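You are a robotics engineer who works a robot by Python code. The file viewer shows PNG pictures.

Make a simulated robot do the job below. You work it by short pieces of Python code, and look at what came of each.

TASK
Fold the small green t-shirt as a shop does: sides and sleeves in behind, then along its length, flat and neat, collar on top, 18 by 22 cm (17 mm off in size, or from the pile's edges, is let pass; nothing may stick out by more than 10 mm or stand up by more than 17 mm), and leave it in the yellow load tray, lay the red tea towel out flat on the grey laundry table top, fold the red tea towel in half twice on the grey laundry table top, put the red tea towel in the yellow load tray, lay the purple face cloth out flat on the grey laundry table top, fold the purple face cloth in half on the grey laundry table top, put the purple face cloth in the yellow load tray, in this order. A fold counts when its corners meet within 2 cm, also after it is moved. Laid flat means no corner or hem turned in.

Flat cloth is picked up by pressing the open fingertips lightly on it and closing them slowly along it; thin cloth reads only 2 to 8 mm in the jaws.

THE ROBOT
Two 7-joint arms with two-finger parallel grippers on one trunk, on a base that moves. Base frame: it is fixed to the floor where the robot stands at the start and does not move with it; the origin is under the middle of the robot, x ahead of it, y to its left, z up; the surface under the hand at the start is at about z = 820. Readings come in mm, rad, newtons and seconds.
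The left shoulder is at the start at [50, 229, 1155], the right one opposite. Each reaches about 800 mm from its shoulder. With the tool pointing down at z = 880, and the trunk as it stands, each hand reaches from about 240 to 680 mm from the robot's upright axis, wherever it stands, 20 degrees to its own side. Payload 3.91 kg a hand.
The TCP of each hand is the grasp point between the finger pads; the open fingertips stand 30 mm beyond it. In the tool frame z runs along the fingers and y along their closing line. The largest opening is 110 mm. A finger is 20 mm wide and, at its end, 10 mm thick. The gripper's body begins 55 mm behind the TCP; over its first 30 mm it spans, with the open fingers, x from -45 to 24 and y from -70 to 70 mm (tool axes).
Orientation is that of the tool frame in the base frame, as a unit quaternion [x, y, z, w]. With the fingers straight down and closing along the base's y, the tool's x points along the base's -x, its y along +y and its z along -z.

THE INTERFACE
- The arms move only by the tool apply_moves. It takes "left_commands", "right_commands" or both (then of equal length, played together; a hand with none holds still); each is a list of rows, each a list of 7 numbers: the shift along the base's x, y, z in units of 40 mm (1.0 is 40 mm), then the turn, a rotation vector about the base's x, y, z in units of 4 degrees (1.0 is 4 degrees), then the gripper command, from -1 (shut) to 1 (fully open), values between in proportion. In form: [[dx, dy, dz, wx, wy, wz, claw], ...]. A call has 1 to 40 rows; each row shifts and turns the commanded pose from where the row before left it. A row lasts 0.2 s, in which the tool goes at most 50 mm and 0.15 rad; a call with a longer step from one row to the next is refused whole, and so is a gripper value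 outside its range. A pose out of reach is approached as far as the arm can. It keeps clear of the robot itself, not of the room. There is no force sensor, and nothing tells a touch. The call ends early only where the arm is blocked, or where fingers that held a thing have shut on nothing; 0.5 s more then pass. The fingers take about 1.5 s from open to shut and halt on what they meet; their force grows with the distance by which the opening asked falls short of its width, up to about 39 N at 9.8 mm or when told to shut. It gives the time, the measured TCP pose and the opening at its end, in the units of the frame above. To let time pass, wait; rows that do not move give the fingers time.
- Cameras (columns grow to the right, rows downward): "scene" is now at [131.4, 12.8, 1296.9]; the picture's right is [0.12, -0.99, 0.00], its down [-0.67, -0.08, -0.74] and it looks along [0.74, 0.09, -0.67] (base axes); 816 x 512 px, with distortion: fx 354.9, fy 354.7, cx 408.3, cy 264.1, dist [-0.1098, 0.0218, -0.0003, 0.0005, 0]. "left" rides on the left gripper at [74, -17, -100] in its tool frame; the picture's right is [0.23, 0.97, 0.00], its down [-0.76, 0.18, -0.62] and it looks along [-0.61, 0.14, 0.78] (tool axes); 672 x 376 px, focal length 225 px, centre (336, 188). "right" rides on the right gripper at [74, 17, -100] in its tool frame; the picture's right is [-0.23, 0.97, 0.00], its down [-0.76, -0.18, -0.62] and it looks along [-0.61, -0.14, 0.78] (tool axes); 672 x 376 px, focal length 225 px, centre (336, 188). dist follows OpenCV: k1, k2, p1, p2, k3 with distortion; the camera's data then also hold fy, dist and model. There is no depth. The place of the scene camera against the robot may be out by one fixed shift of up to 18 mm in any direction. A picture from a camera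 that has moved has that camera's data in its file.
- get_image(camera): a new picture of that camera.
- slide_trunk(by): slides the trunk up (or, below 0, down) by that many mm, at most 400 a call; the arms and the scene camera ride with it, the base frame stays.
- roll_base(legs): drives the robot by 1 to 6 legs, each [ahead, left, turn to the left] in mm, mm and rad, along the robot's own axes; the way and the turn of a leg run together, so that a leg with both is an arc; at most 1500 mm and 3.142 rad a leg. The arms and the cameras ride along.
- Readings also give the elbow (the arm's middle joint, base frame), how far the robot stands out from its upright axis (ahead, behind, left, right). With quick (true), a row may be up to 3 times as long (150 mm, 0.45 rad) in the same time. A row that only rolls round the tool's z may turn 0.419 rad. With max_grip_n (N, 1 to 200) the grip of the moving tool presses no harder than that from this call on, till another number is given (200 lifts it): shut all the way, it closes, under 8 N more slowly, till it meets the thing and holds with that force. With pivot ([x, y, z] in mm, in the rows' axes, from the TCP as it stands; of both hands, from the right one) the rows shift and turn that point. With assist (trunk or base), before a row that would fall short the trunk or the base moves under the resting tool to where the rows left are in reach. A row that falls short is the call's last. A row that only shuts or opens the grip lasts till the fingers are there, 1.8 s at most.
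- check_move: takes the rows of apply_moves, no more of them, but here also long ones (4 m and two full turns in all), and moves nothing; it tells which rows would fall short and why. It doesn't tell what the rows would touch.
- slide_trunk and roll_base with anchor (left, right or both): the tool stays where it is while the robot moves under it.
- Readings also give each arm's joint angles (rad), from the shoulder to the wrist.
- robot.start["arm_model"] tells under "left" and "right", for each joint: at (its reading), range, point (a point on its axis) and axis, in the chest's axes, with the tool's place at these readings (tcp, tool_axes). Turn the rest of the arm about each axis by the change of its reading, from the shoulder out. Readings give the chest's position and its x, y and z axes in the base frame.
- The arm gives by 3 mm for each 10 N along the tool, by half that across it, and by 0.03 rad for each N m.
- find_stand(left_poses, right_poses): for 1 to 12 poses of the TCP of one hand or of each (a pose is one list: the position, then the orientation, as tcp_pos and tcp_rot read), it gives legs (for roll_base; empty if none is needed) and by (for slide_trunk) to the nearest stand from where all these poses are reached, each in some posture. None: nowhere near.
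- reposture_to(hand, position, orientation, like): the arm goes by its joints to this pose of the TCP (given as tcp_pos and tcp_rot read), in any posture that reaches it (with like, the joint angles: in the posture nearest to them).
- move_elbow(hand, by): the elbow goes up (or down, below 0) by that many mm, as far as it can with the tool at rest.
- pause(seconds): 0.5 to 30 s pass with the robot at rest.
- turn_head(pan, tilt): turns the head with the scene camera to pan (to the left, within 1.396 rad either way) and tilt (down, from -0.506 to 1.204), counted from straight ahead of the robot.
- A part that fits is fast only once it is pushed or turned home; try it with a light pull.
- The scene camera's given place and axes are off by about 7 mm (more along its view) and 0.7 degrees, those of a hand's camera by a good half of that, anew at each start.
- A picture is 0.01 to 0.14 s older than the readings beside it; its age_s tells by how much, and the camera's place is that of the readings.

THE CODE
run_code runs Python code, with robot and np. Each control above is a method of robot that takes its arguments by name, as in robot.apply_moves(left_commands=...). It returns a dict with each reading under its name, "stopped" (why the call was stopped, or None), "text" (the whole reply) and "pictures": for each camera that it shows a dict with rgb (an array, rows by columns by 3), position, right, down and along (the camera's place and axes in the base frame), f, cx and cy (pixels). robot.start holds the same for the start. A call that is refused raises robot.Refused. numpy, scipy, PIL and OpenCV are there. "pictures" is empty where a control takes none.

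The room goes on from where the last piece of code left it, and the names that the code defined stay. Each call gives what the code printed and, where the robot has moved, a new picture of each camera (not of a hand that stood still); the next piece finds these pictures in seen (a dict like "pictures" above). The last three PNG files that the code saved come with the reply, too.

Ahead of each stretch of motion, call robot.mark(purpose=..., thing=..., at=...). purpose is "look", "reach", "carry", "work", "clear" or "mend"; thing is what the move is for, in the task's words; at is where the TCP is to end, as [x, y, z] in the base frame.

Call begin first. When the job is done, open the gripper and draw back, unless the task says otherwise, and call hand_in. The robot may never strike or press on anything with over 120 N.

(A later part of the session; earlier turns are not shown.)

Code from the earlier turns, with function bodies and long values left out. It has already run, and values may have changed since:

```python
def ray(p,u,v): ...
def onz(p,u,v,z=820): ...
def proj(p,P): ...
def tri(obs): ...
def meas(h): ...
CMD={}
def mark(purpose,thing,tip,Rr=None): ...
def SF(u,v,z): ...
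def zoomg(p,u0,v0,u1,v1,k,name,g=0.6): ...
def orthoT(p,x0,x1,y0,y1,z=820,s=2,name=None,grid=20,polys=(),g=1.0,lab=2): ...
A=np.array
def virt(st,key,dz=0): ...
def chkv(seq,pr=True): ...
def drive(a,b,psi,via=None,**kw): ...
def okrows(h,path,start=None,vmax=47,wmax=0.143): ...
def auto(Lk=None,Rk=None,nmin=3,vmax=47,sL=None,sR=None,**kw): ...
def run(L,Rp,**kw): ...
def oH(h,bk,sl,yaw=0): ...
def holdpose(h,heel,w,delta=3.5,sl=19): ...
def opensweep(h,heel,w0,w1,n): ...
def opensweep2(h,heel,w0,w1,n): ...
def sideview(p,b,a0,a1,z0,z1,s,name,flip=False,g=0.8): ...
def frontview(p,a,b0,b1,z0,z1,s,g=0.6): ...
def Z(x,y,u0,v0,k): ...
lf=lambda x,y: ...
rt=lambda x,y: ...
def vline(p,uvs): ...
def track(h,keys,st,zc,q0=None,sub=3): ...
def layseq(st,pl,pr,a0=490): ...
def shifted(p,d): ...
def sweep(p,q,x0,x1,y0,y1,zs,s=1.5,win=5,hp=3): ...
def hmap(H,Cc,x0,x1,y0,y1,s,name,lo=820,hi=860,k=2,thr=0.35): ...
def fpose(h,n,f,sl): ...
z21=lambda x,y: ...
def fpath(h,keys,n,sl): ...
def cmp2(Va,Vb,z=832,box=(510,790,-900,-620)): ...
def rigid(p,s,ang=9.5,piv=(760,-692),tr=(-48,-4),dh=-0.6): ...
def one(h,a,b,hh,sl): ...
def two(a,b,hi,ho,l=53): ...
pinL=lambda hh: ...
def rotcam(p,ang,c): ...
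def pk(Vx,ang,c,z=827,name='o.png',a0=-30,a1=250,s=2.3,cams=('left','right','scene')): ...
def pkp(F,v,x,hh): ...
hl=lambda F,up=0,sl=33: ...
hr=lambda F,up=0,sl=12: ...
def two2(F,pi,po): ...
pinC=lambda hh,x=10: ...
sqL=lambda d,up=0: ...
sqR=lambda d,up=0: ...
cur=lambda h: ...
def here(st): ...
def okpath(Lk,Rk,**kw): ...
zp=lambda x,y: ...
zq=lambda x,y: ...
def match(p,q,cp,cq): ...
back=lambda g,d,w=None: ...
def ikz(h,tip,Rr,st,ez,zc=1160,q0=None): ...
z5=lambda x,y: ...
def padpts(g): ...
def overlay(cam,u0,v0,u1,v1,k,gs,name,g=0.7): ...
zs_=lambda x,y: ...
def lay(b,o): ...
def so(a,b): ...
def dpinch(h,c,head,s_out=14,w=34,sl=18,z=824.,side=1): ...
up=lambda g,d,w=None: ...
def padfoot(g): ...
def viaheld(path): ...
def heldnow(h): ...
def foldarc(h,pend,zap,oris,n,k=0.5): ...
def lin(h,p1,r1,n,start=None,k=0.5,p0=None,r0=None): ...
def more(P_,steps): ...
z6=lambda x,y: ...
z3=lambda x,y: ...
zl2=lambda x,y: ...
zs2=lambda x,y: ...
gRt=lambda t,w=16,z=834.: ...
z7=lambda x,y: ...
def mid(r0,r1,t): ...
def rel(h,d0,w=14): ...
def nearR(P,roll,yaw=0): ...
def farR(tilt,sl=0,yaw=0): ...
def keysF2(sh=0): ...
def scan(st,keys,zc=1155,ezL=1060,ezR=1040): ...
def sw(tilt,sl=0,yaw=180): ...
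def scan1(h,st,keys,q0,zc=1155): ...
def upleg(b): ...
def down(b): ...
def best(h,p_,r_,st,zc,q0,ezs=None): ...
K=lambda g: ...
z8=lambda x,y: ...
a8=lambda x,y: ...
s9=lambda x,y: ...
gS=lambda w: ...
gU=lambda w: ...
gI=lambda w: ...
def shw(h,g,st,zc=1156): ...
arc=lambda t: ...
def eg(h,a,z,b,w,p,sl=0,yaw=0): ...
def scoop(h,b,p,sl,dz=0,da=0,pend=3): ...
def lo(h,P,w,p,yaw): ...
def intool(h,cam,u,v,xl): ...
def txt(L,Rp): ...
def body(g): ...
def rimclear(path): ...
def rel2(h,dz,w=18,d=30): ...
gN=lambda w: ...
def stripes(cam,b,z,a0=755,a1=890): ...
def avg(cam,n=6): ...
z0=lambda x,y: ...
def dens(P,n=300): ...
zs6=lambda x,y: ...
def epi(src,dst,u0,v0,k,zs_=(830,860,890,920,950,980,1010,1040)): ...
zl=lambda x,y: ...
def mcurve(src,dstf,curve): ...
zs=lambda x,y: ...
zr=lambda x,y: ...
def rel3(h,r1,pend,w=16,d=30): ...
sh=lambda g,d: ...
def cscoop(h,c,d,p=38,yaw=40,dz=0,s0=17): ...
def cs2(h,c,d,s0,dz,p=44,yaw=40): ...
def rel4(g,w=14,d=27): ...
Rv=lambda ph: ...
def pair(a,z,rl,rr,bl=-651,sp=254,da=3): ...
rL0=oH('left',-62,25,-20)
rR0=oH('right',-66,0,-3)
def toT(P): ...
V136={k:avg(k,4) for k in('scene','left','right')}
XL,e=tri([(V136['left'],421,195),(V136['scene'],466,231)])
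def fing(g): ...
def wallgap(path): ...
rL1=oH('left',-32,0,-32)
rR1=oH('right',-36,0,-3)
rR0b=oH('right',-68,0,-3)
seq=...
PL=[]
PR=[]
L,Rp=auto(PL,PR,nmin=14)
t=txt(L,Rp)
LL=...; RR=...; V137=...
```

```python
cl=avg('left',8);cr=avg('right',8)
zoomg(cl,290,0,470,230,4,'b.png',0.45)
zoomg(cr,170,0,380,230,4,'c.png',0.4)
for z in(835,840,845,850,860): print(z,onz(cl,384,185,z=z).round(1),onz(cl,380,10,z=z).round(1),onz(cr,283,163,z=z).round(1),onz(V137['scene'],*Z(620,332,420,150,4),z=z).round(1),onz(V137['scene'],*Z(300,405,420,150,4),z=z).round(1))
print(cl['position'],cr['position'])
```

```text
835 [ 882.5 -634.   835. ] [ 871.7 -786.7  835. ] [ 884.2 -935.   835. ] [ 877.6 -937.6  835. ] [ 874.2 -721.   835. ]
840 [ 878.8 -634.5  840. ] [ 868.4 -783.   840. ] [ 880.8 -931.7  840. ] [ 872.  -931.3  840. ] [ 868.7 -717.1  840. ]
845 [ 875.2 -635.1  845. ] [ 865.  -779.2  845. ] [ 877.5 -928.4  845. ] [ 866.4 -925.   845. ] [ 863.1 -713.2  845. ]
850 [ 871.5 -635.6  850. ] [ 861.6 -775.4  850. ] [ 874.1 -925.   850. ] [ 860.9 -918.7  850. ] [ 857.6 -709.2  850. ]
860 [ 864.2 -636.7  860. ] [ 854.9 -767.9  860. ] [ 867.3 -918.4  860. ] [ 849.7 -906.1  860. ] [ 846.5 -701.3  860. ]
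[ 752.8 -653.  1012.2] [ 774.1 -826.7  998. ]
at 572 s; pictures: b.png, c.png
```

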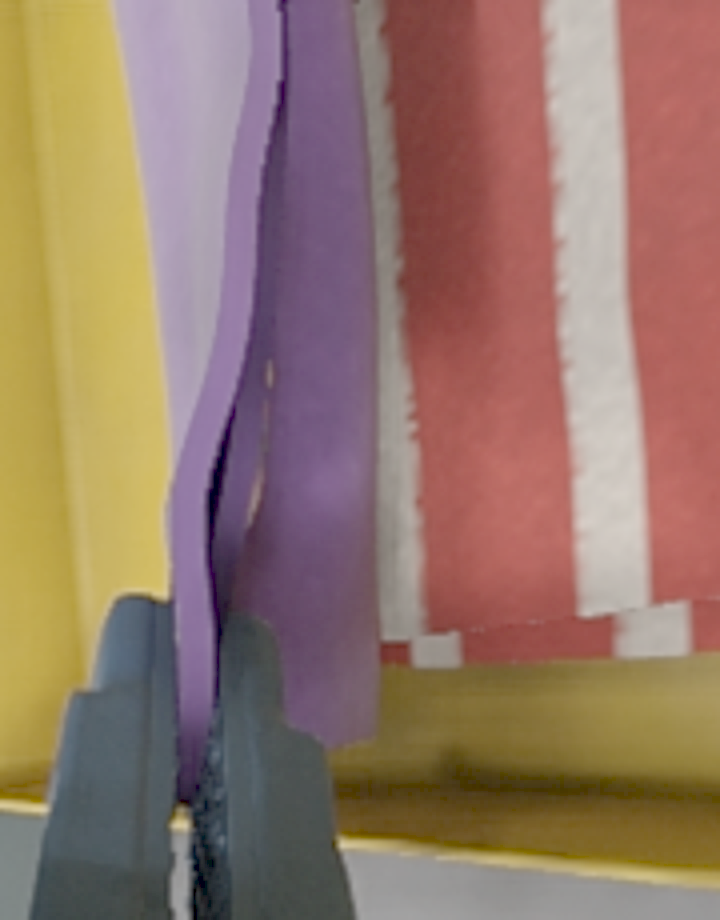

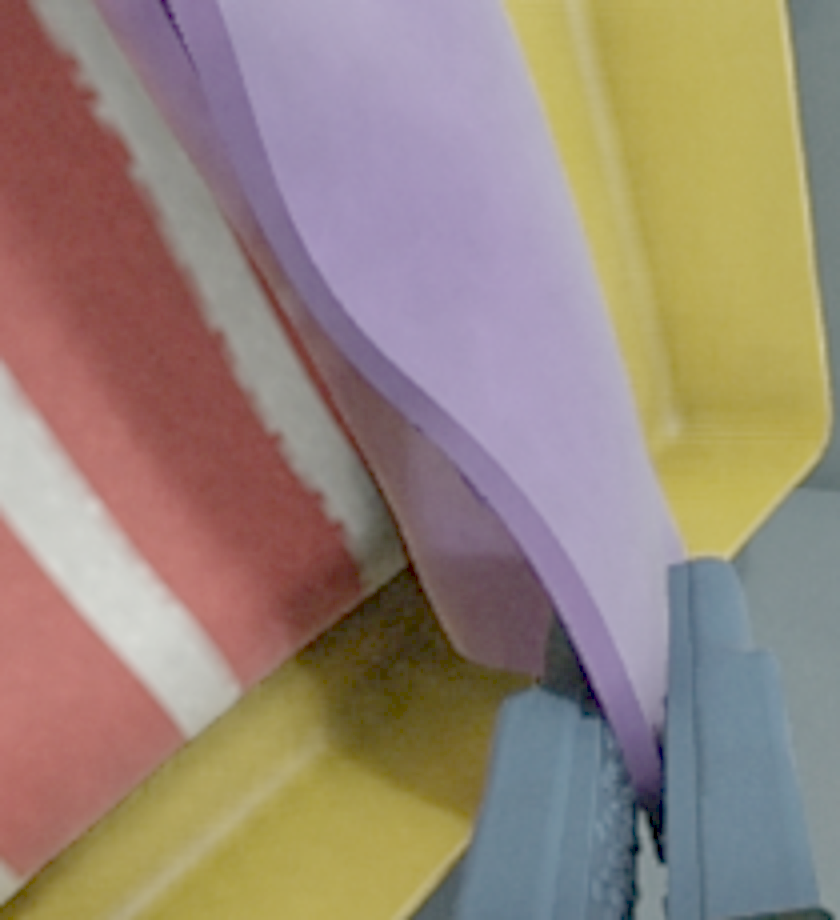

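```python
cs=avg('scene',12)
zoomg(cs,540,185,620,255,12,'a.png',0.45)
def onb(p,u,v,b):
    o,d=ray(p,u,v);return o+d*(b-o[1])/d[1]
for b in(-928,-934):
    print('scene',[onb(cs,*Z(x,y,420,150,4),b).round().tolist() for x,y in[(620,332),(632,300),(640,275),(648,262)]])
    print('right',[onb(cr,*Z(x,y,170,0,4),b).round().tolist() for x,y in[(455,645),(480,662),(545,675),(685,555)]])
for z in(860,880,900): print(z,onz(cl,*Z(115,5,290,0,4),z=z).round(),onz(cl,*Z(165,400,290,0,4),z=z).round(),onz(cr,*Z(600,270,170,0,4),z=z).round(),onz(cs,*Z(480,260,420,150,4),z=z).round())
```

```text
scene [[869.0, -928.0, 843.0], [869.0, -928.0, 865.0], [869.0, -928.0, 882.0], [867.0, -928.0, 891.0]]
right [[880.0, -928.0, 843.0], [876.0, -928.0, 855.0], [876.0, -928.0, 874.0], [923.0, -928.0, 881.0]]
scene [[874.0, -934.0, 838.0], [874.0, -934.0, 861.0], [874.0, -934.0, 877.0], [872.0, -934.0, 887.0]]
right [[886.0, -934.0, 834.0], [882.0, -934.0, 846.0], [882.0, -934.0, 867.0], [932.0, -934.0, 874.0]]
860 [ 923. -814.  860.] [ 919. -721.  860.] [ 947. -872.  860.] [ 938. -874.  860.]
880 [ 900. -793.  880.] [ 897. -712.  880.] [ 922. -866.  880.] [ 912. -850.  880.]
900 [ 878. -772.  900.] [ 875. -703.  900.] [ 897. -859.  900.] [ 885. -826.  900.]
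at 572 s; pictures: a.png
```

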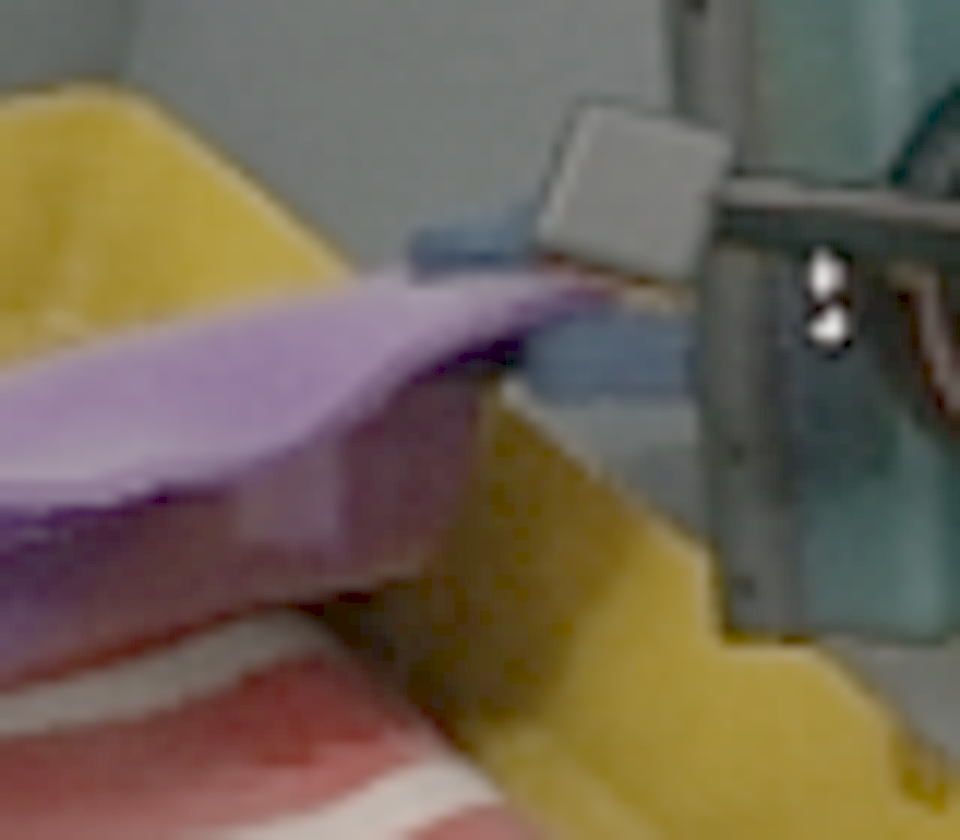

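```python
mark('carry','purple face cloth',LL[-1][0],LL[-1][1])
run(LL[7:12],RR[7:12])
V138={k:avg(k,6) for k in('scene','left','right')}
zoomg(V138['scene'],420,170,660,350,4,'a.png',0.55)
orthoT(V138['scene'],680,1020,-1000,-580,z=850,s=2.4,g=0.6,name='b.png')
```

```text
every row is in reach
left tip [ 805.4 -654.9  865.9] err [-0.4 -0.1 -0.8] rot err 0.1 w 4.8 elbow [ 618. -300. 1108.] q [1.42, -0.2, -1.75, 0.76, -2.07, 0.94, -0.56]
right tip [ 807.4 -899.6  866. ] err [-0.7 -0.3 -1. ] rot err 0.2 w 6.5 elbow [ 399. -776. 1106.] q [1.4, 0.55, -1.7, 0.6, -1.18, 0.68, -2.03]
t 574.0 stand [243.0, -312.163, -0.384] chest z 1156.3
at 574 s; pictures: scene, right, left, a.png, b.png
```

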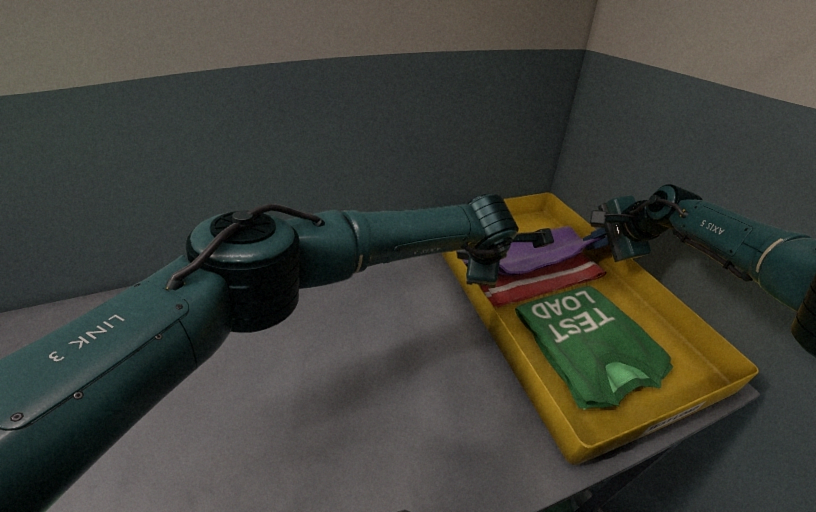

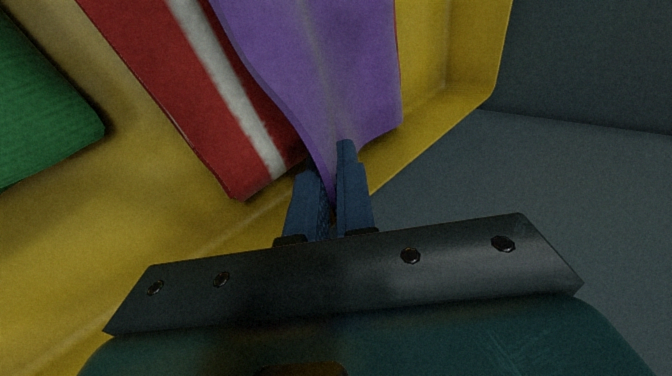

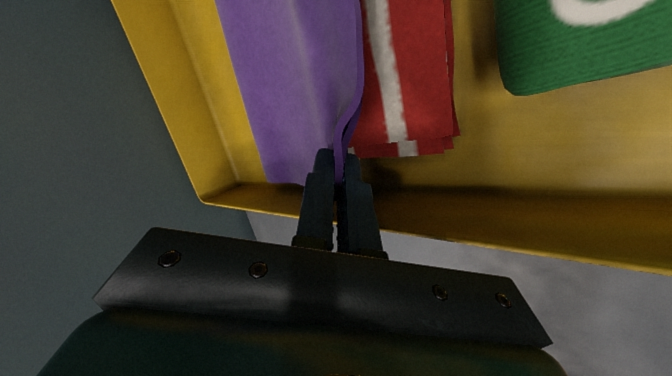

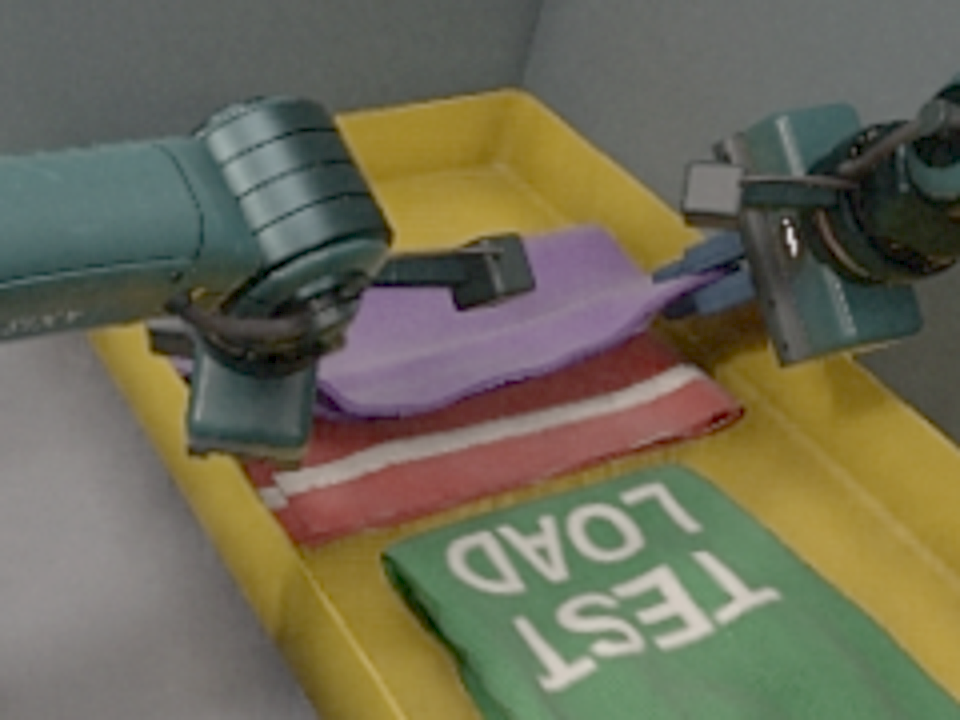

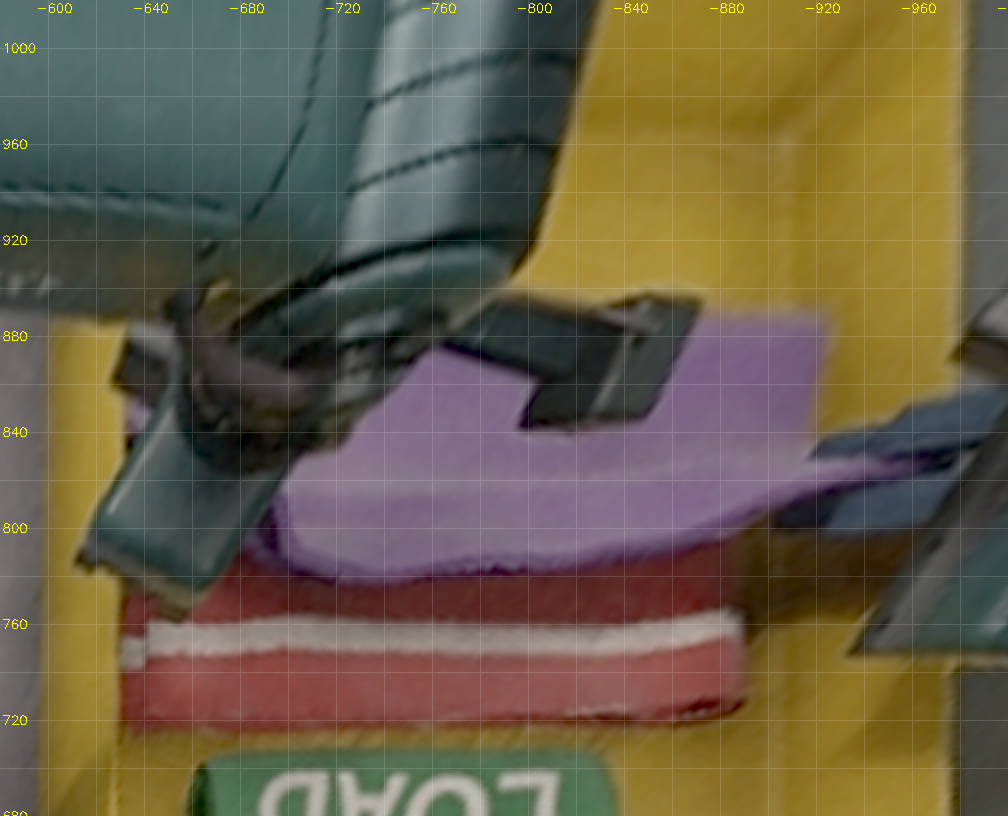

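```python
for z in(840,850,860): print(z,onz(V138['left'],264,184,z=z).round(),onz(V138['left'],218,5,z=z).round(),onz(V138['right'],402,125,z=z).round(),onz(V138['right'],394,5,z=z).round())
print(tri([(V138['right'],402,125),(V138['scene'],*Z(603,228,420,170,4))]))
zoomg(V138['left'],200,60,480,240,4,'b.png',0.45)
zoomg(V138['right'],200,40,440,240,4,'c.png',0.45)
print([np.round(g[1].apply([0,0,1]),2) for g in(CMD['left'],CMD['right'],LL[-1],RR[-1])])
```

```text
840 [ 929. -631.  840.] [ 906. -788.  840.] [ 906. -935.  840.] [ 909. -842.  840.]
850 [ 914. -635.  850.] [ 892. -781.  850.] [ 894. -927.  850.] [ 896. -841.  850.]
860 [ 898. -639.  860.] [ 879. -774.  860.] [ 882. -919.  860.] [ 884. -840.  860.]
(array([ 879.5, -918.1,  858.1]), [array([-3.9,  0.4]), array([-0.2, -1.3])])
[array([ 0.5, -0.3, -0.8]), array([ 0.6, -0. , -0.8]), array([ 0.5, -0.3, -0.8]), array([ 0.6, -0. , -0.8])]
at 574 s; pictures: b.png, c.png
```

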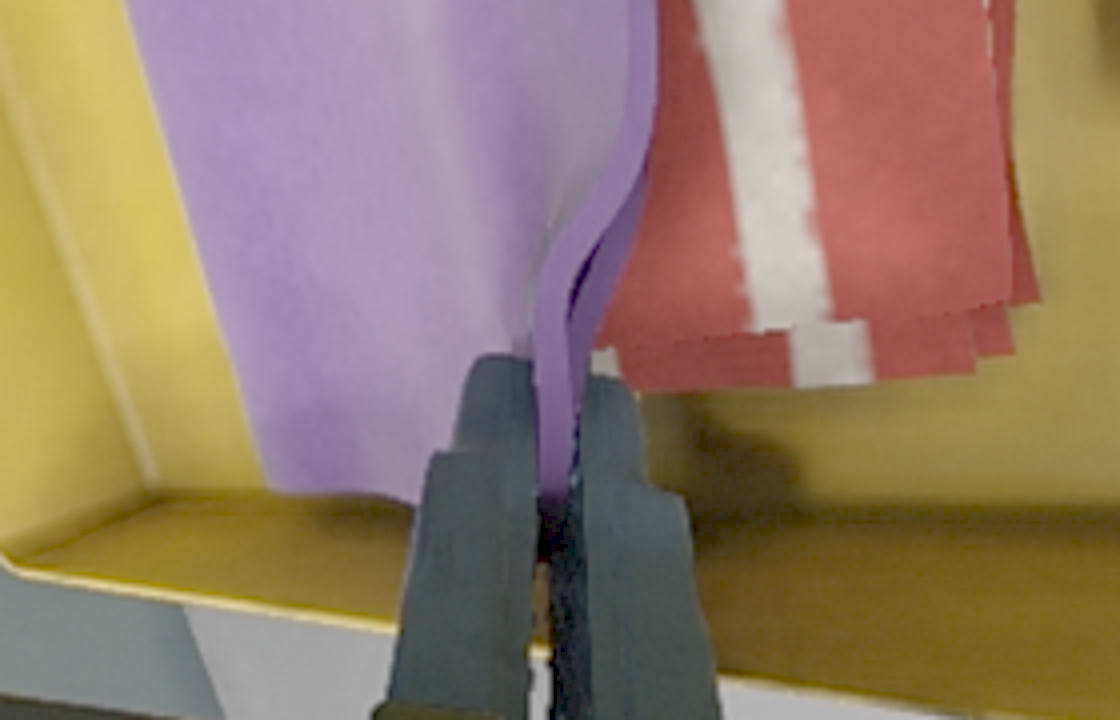

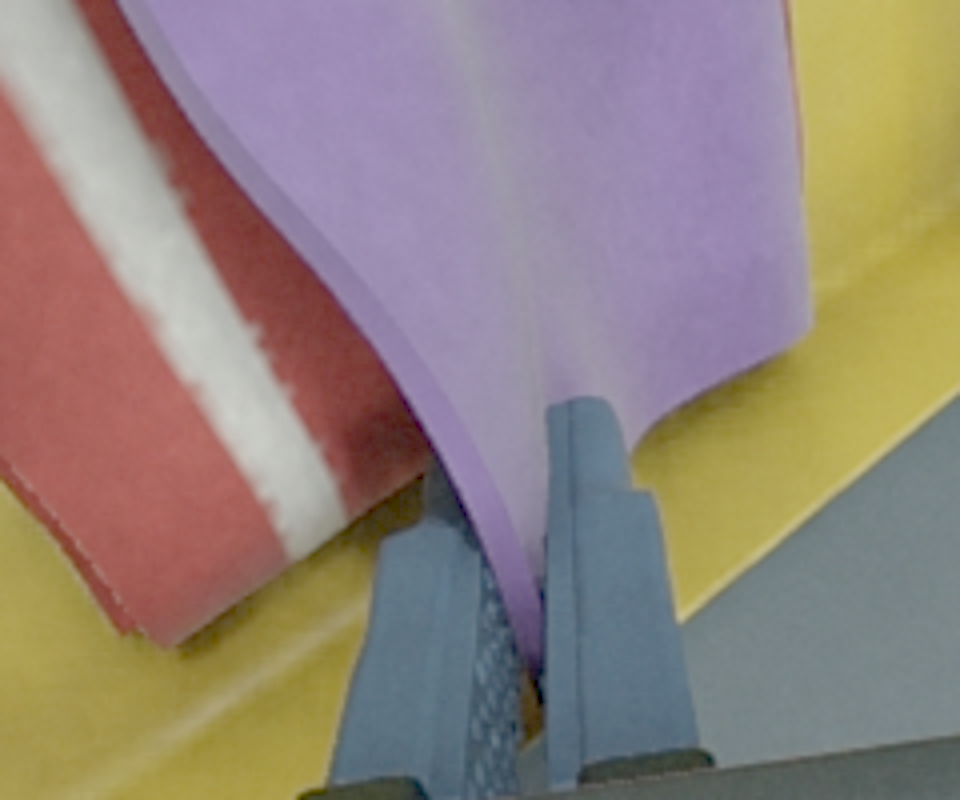

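```python
EL=(A([790,-657.,855]),rL1,0);ER=(A([786,-900.,855]),rR1,0)
L,Rp=auto([EL],[ER],nmin=3)
L=[(g[0],g[1],0) for g in L];Rp=[(g[0],g[1],0) for g in Rp]
def relx(g,d,w=18,dirn=(1,0,0)):
    p1,r_,_=g;hz=A(dirn,float)
    return [(p1,r_,w),(p1-hz*5,r_,w),(p1-hz*d*.45,r_,w),(p1-hz*d*.8+[0,0,2],r_,w),(p1-hz*(d+2)+[0,0,10],r_,w),(p1-hz*(d+8)+[0,0,28],r_,w+6),(p1-hz*(d+10)+[0,0,48],r_,w+14),(p1-hz*(d+10)+[0,0,60],r_,w+22)]
XL_=relx(EL,30);XR_=relx(ER,36)
print(wallgap(L+XL_));print(wallgap(Rp+XR_));print(txt(L+XL_,Rp+XR_))
```

```text
[(7, 855), (7, 851), (7, 848), (3, 844), (3, 844), (3, 844), (4, 846), (8, 854), (15, 871), (24, 889), (31, 899)]
[(13, 855), (11, 850), (9, 847), (9, 843), (9, 843), (9, 843), (11, 845), (19, 853), (34, 870), (37, 887), (42, 897)]
every row is in reach
at 574 s; pictures: scene
```

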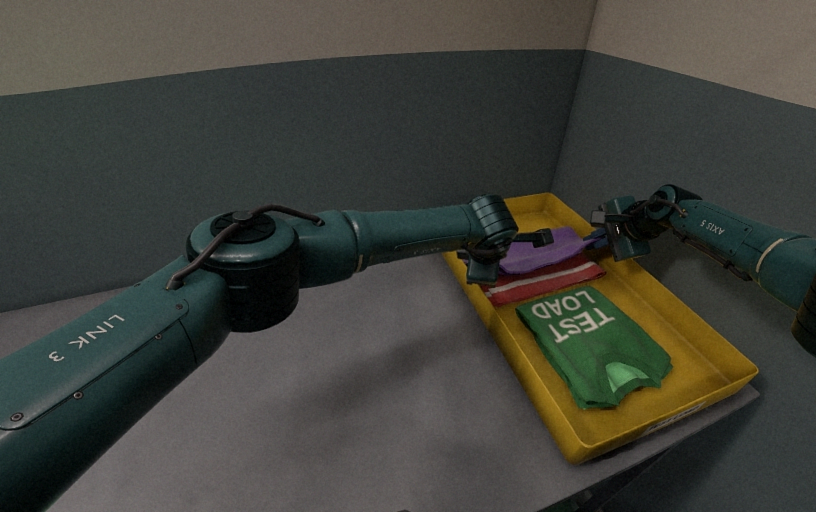

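```python
print([onz(V138['left'],*Z(x,y,200,60,4),z=871).round(1) for x,y in[(100,583),(390,627),(730,677),(1100,712)]])
EL=(A([790,-658.5,856.5]),rL1,0);ER=(A([786,-900.5,857]),rR1,0)
L,Rp=auto([EL],[ER],nmin=3)
L=[(g[0],g[1],0) for g in L];Rp=[(g[0],g[1],0) for g in Rp]
XL_=relx(EL,30);XR_=relx(ER,36)
print(wallgap(L+XL_));print(wallgap(Rp+XR_))
mark('carry','purple face cloth',EL[0],EL[1])
if run(L,Rp):
    mark('clear','purple face cloth',XL_[-1][0],XL_[-1][1])
    run(XL_,XR_)
V139={k:avg(k,6) for k in('scene','left','right')}
zoomg(V139['scene'],420,170,660,350,4,'a.png',0.55)
zoomg(V139['left'],200,20,480,240,4,'b.png',0.45)
zoomg(V139['right'],200,20,480,240,4,'c.png',0.45)
```

```text
[array([ 968.9, -617.8,  871. ]), array([ 852.3, -615.4,  871. ]), array([ 777.5, -614.1,  871. ]), array([ 728.9, -616. ,  871. ])]
[(8, 856), (8, 852), (9, 849), (5, 846), (5, 846), (5, 846), (6, 848), (10, 856), (17, 872), (26, 890), (33, 900)]
[(14, 855), (12, 852), (11, 849), (11, 845), (11, 845), (11, 845), (13, 847), (21, 855), (33, 872), (37, 889), (42, 899)]
every row is in reach
left tip [ 789.4 -659.   856. ] err [-0.6 -0.5 -0.5] rot err 0.4 w 4.6 elbow [ 605. -316. 1104.] q [1.4, -0.26, -1.74, 0.68, -2.03, 1.0, -0.62]
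right tip [ 785.8 -901.2  856.4] err [-0.2 -0.7 -0.6] rot err 0.2 w 6.5 elbow [ 387. -787. 1111.] q [1.42, 0.61, -1.75, 0.69, -1.22, 0.7, -1.96]
t 575.4 stand [243.0, -312.163, -0.384] chest z 1156.3
every row is in reach
left tip [ 748.8 -658.2  916.5] err [-1.2  0.3 -0. ] rot err 0.2 w 39.9 elbow [ 623. -300. 1142.] q [1.54, -0.19, -1.72, 0.98, -2.03, 1.16, -0.44]
right tip [ 738.4 -900.8  916.4] err [-1.6 -0.3 -0.6] rot err 0.3 w 39.7 elbow [ 324. -827. 1160.] q [1.62, 0.85, -1.88, 1.09, -1.32, 0.73, -1.73]
t 582.3 stand [243.0, -312.163, -0.384] chest z 1155.4
at 582 s; pictures: scene, right, left, a.png, b.png, c.png
```

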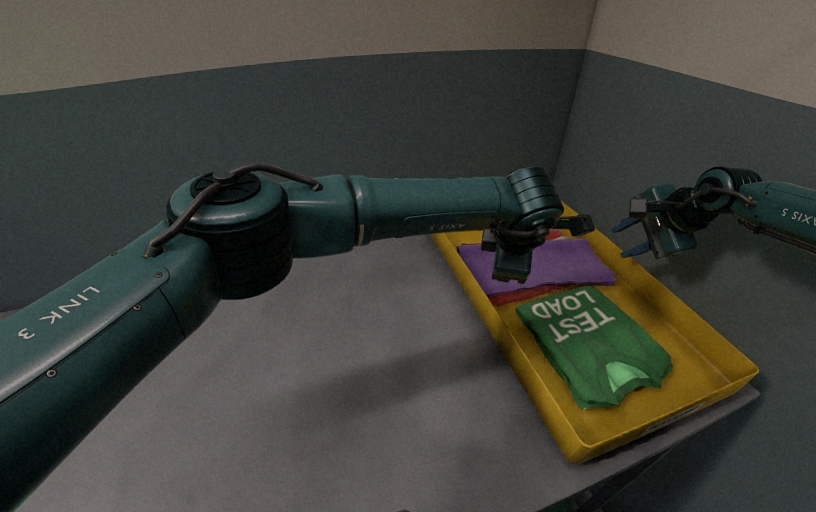

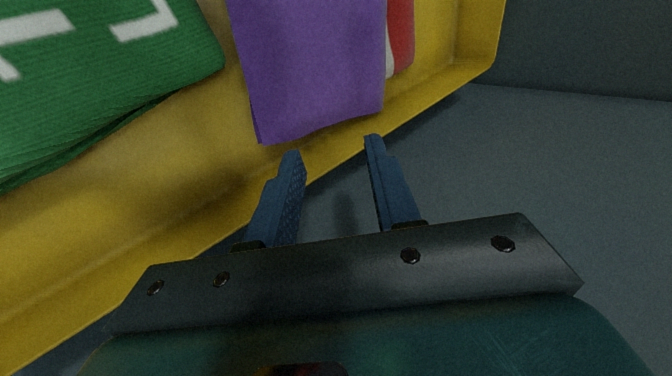

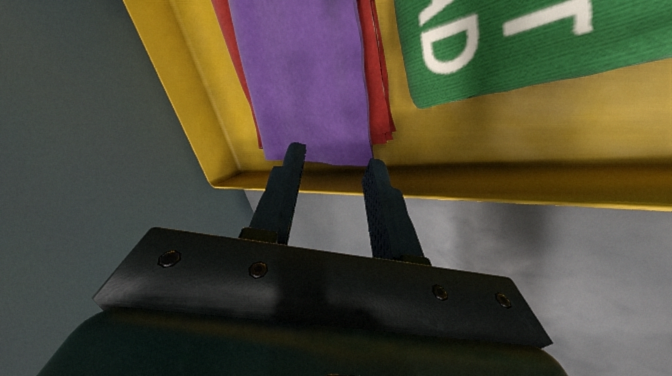

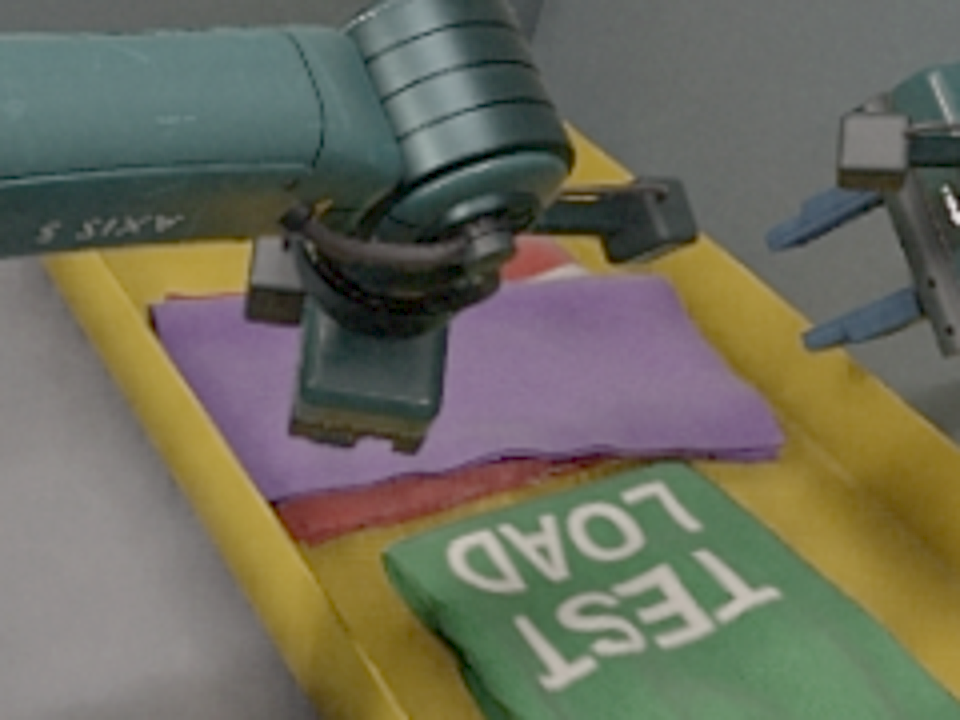

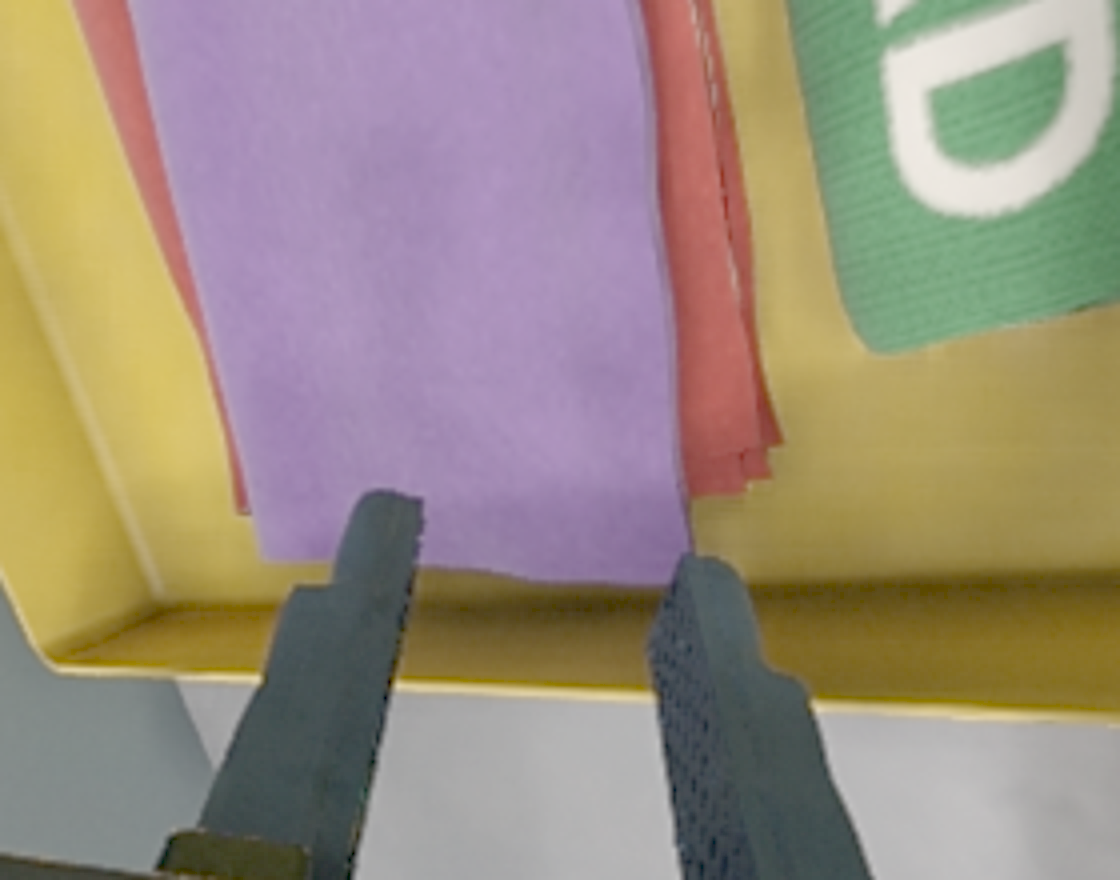

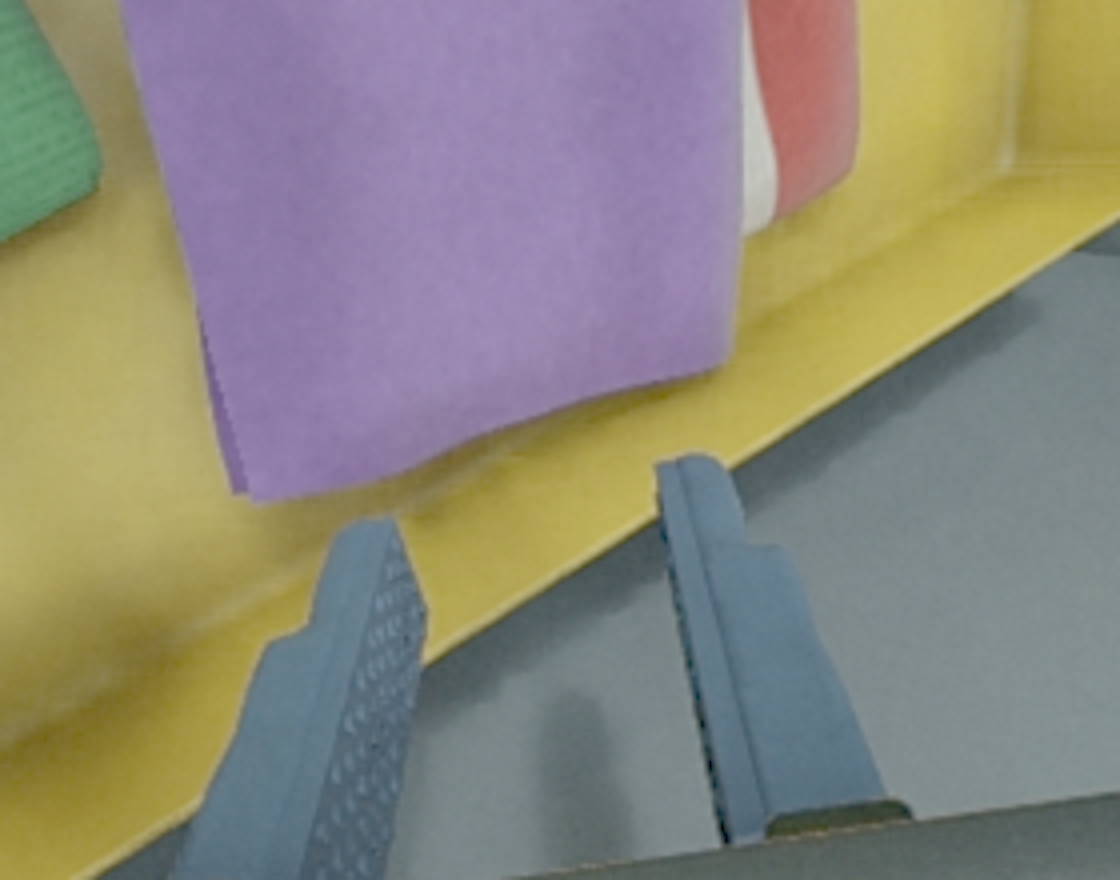

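```python
orthoT(V139['right'],660,960,-980,-740,z=832,s=3,g=0.5,name='c.png')
orthoT(V139['left'],660,960,-820,-590,z=834,s=3,g=0.5,name='b.png')
orthoT(V139['scene'],460,980,-1000,-580,z=834,s=2,g=0.6,name='a.png')
print(tri([(V139['right'],*Z(253,502,200,20,4)),(V139['scene'],*Z(786,440,420,170,4))]))
print(tri([(V139['right'],*Z(235,492,200,20,4)),(V139['scene'],*Z(778,458,420,170,4))]))
```

```text
(array([ 714. , -908.2,  835.7]), [array([-1.2,  2.8]), array([-1.4, -0.4])])
(array([ 713.8, -909. ,  823.3]), [array([-1. ,  2.4]), array([-1.2, -0.4])])
at 582 s; pictures: c.png, b.png, a.png
```

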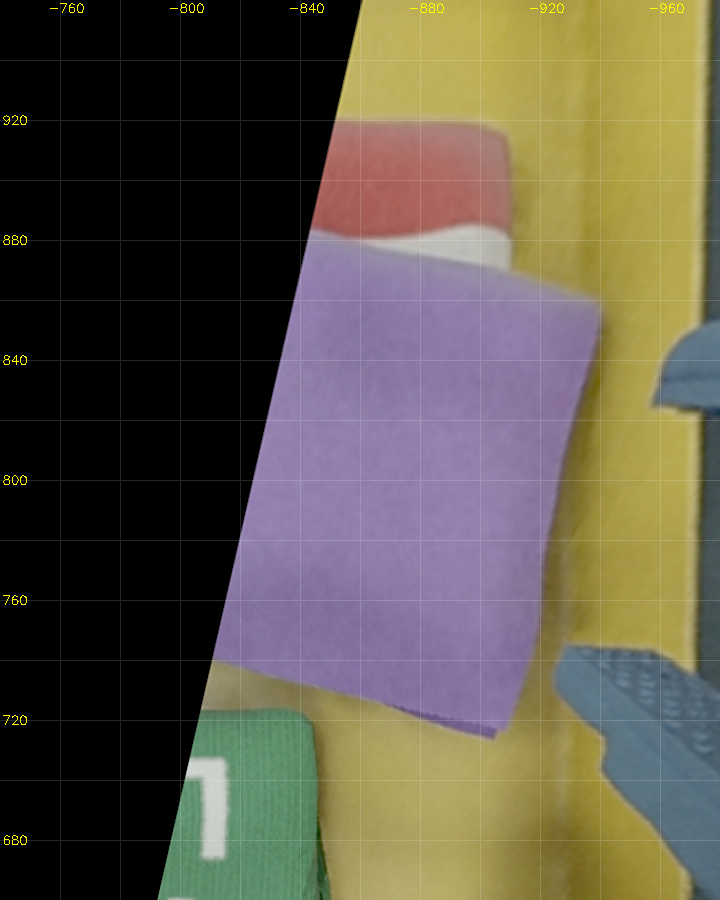

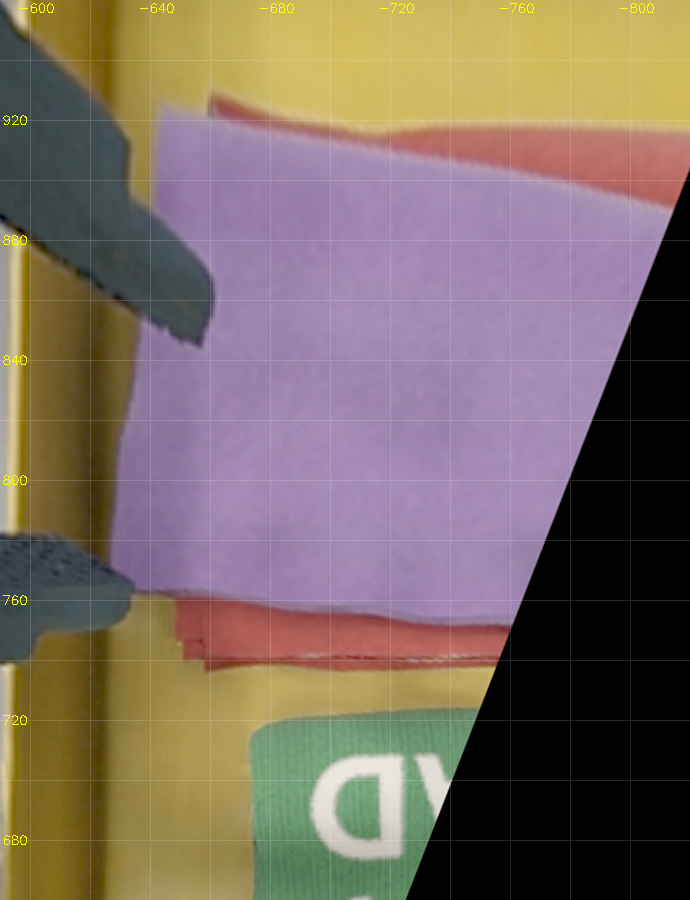

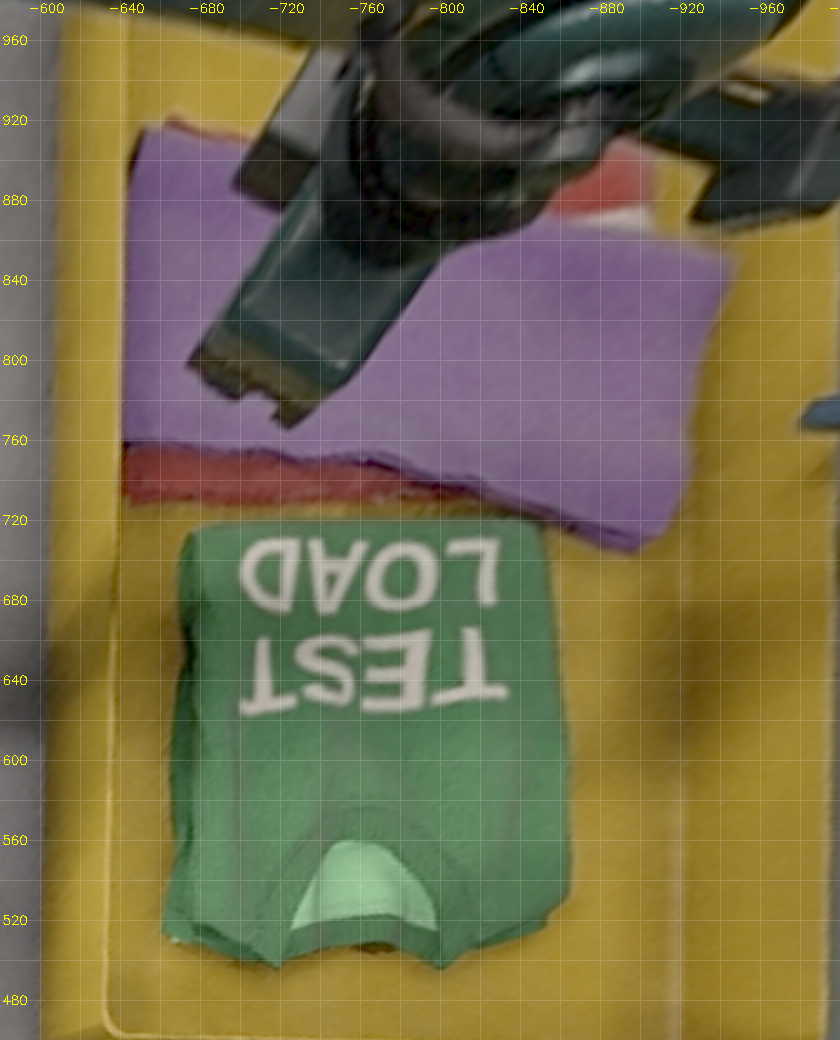

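```python
def camat(h,g):
    p_,r_,_=g;c=V139[h];pm,rm=meas(h);d=dict(c);Q=r_*rm.inv()
    d['position']=p_+Q.apply(A(c['position'])-pm)
    for k in('right','down','along'): d[k]=Q.apply(c[k])
    return d
for g in[(A([700,-655,920.]),oH('left',-50,0,-32),70),(A([705,-640,915.]),oH('left',-52,0,-32),70),(A([700,-630,920.]),oH('left',-55,0,-35),70),(A([690,-625,925.]),oH('left',-55,0,-35),70)]:
    c=camat('left',g);print(c['position'].round(),proj(c,[762,-627,832]).round(),wallgap([g]),txt(auto([g],None,nmin=4)[0],None))
gR=(A([650,-860,975.]),oH('right',-36,0,-3),70)
print(txt(None,auto(None,[gR],nmin=6)[1]))
```

```text
[ 588. -676. 1012.] [[362. 172.]] [(18, 885)] every row is in reach
[ 591. -660. 1004.] [[363. 161.]] [(7, 879)] every row is in reach
[ 581. -641. 1005.] [[367. 156.]] [(12, 883)] every row is in reach
[ 571. -636. 1010.] [[364. 151.]] [(16, 888)] every row is in reach
every row is in reach
at 582 s; pictures: scene
```

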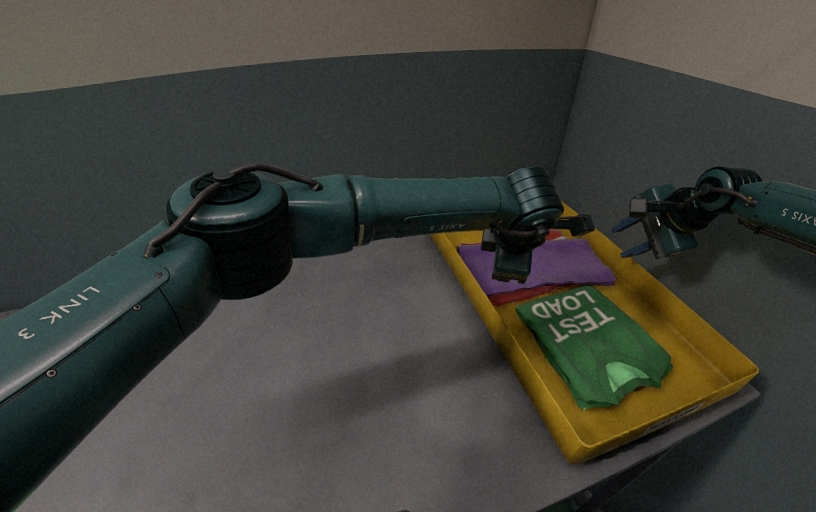

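```python
gL=(A([700,-655,926.]),oH('left',-50,0,-32),85);gR=(A([680,-885,940.]),oH('right',-48,0,-3),85)
L,Rp=auto([gL],[gR],nmin=5)
print(wallgap(L),wallgap(Rp))
mark('clear','purple face cloth',gL[0],gL[1])
run(L,Rp)
V140={k:avg(k,10) for k in('scene','left','right')}
zoomg(V140['left'],310,90,430,210,8,'b.png',0.45)
uv=proj(V140['right'],[716,-905,830])[0].astype(int);print(uv)
zoomg(V140['right'],uv[0]-60,max(uv[1]-80,0),uv[0]+60,max(uv[1]-80,0)+120,8,'c.png',0.45)
orthoT(V140['scene'],460,980,-1000,-580,z=834,s=2,g=0.6,name='a.png')
```

```text
[(31, 899), (27, 896), (23, 892), (19, 888), (17, 885)] [(44, 899), (47, 900), (51, 901), (53, 901), (55, 900)]
every row is in reach
left tip [ 699.7 -654.7  925.9] err [-0.3  0.3 -0.1] rot err 0.1 w 84.8 elbow [ 631. -287. 1154.] q [1.59, -0.14, -1.87, 1.39, -2.42, 1.21, 0.1]
right tip [ 679.2 -885.   938.7] err [-0.8  0.  -1.3] rot err 0.3 w 84.6 elbow [ 227. -851. 1162.] q [1.68, 1.18, -1.93, 1.55, -1.58, 0.48, -1.49]
t 583.9 stand [243.0, -312.163, -0.384] chest z 1154.4
[286 131]
at 584 s; pictures: scene, right, left, b.png, c.png, a.png
```

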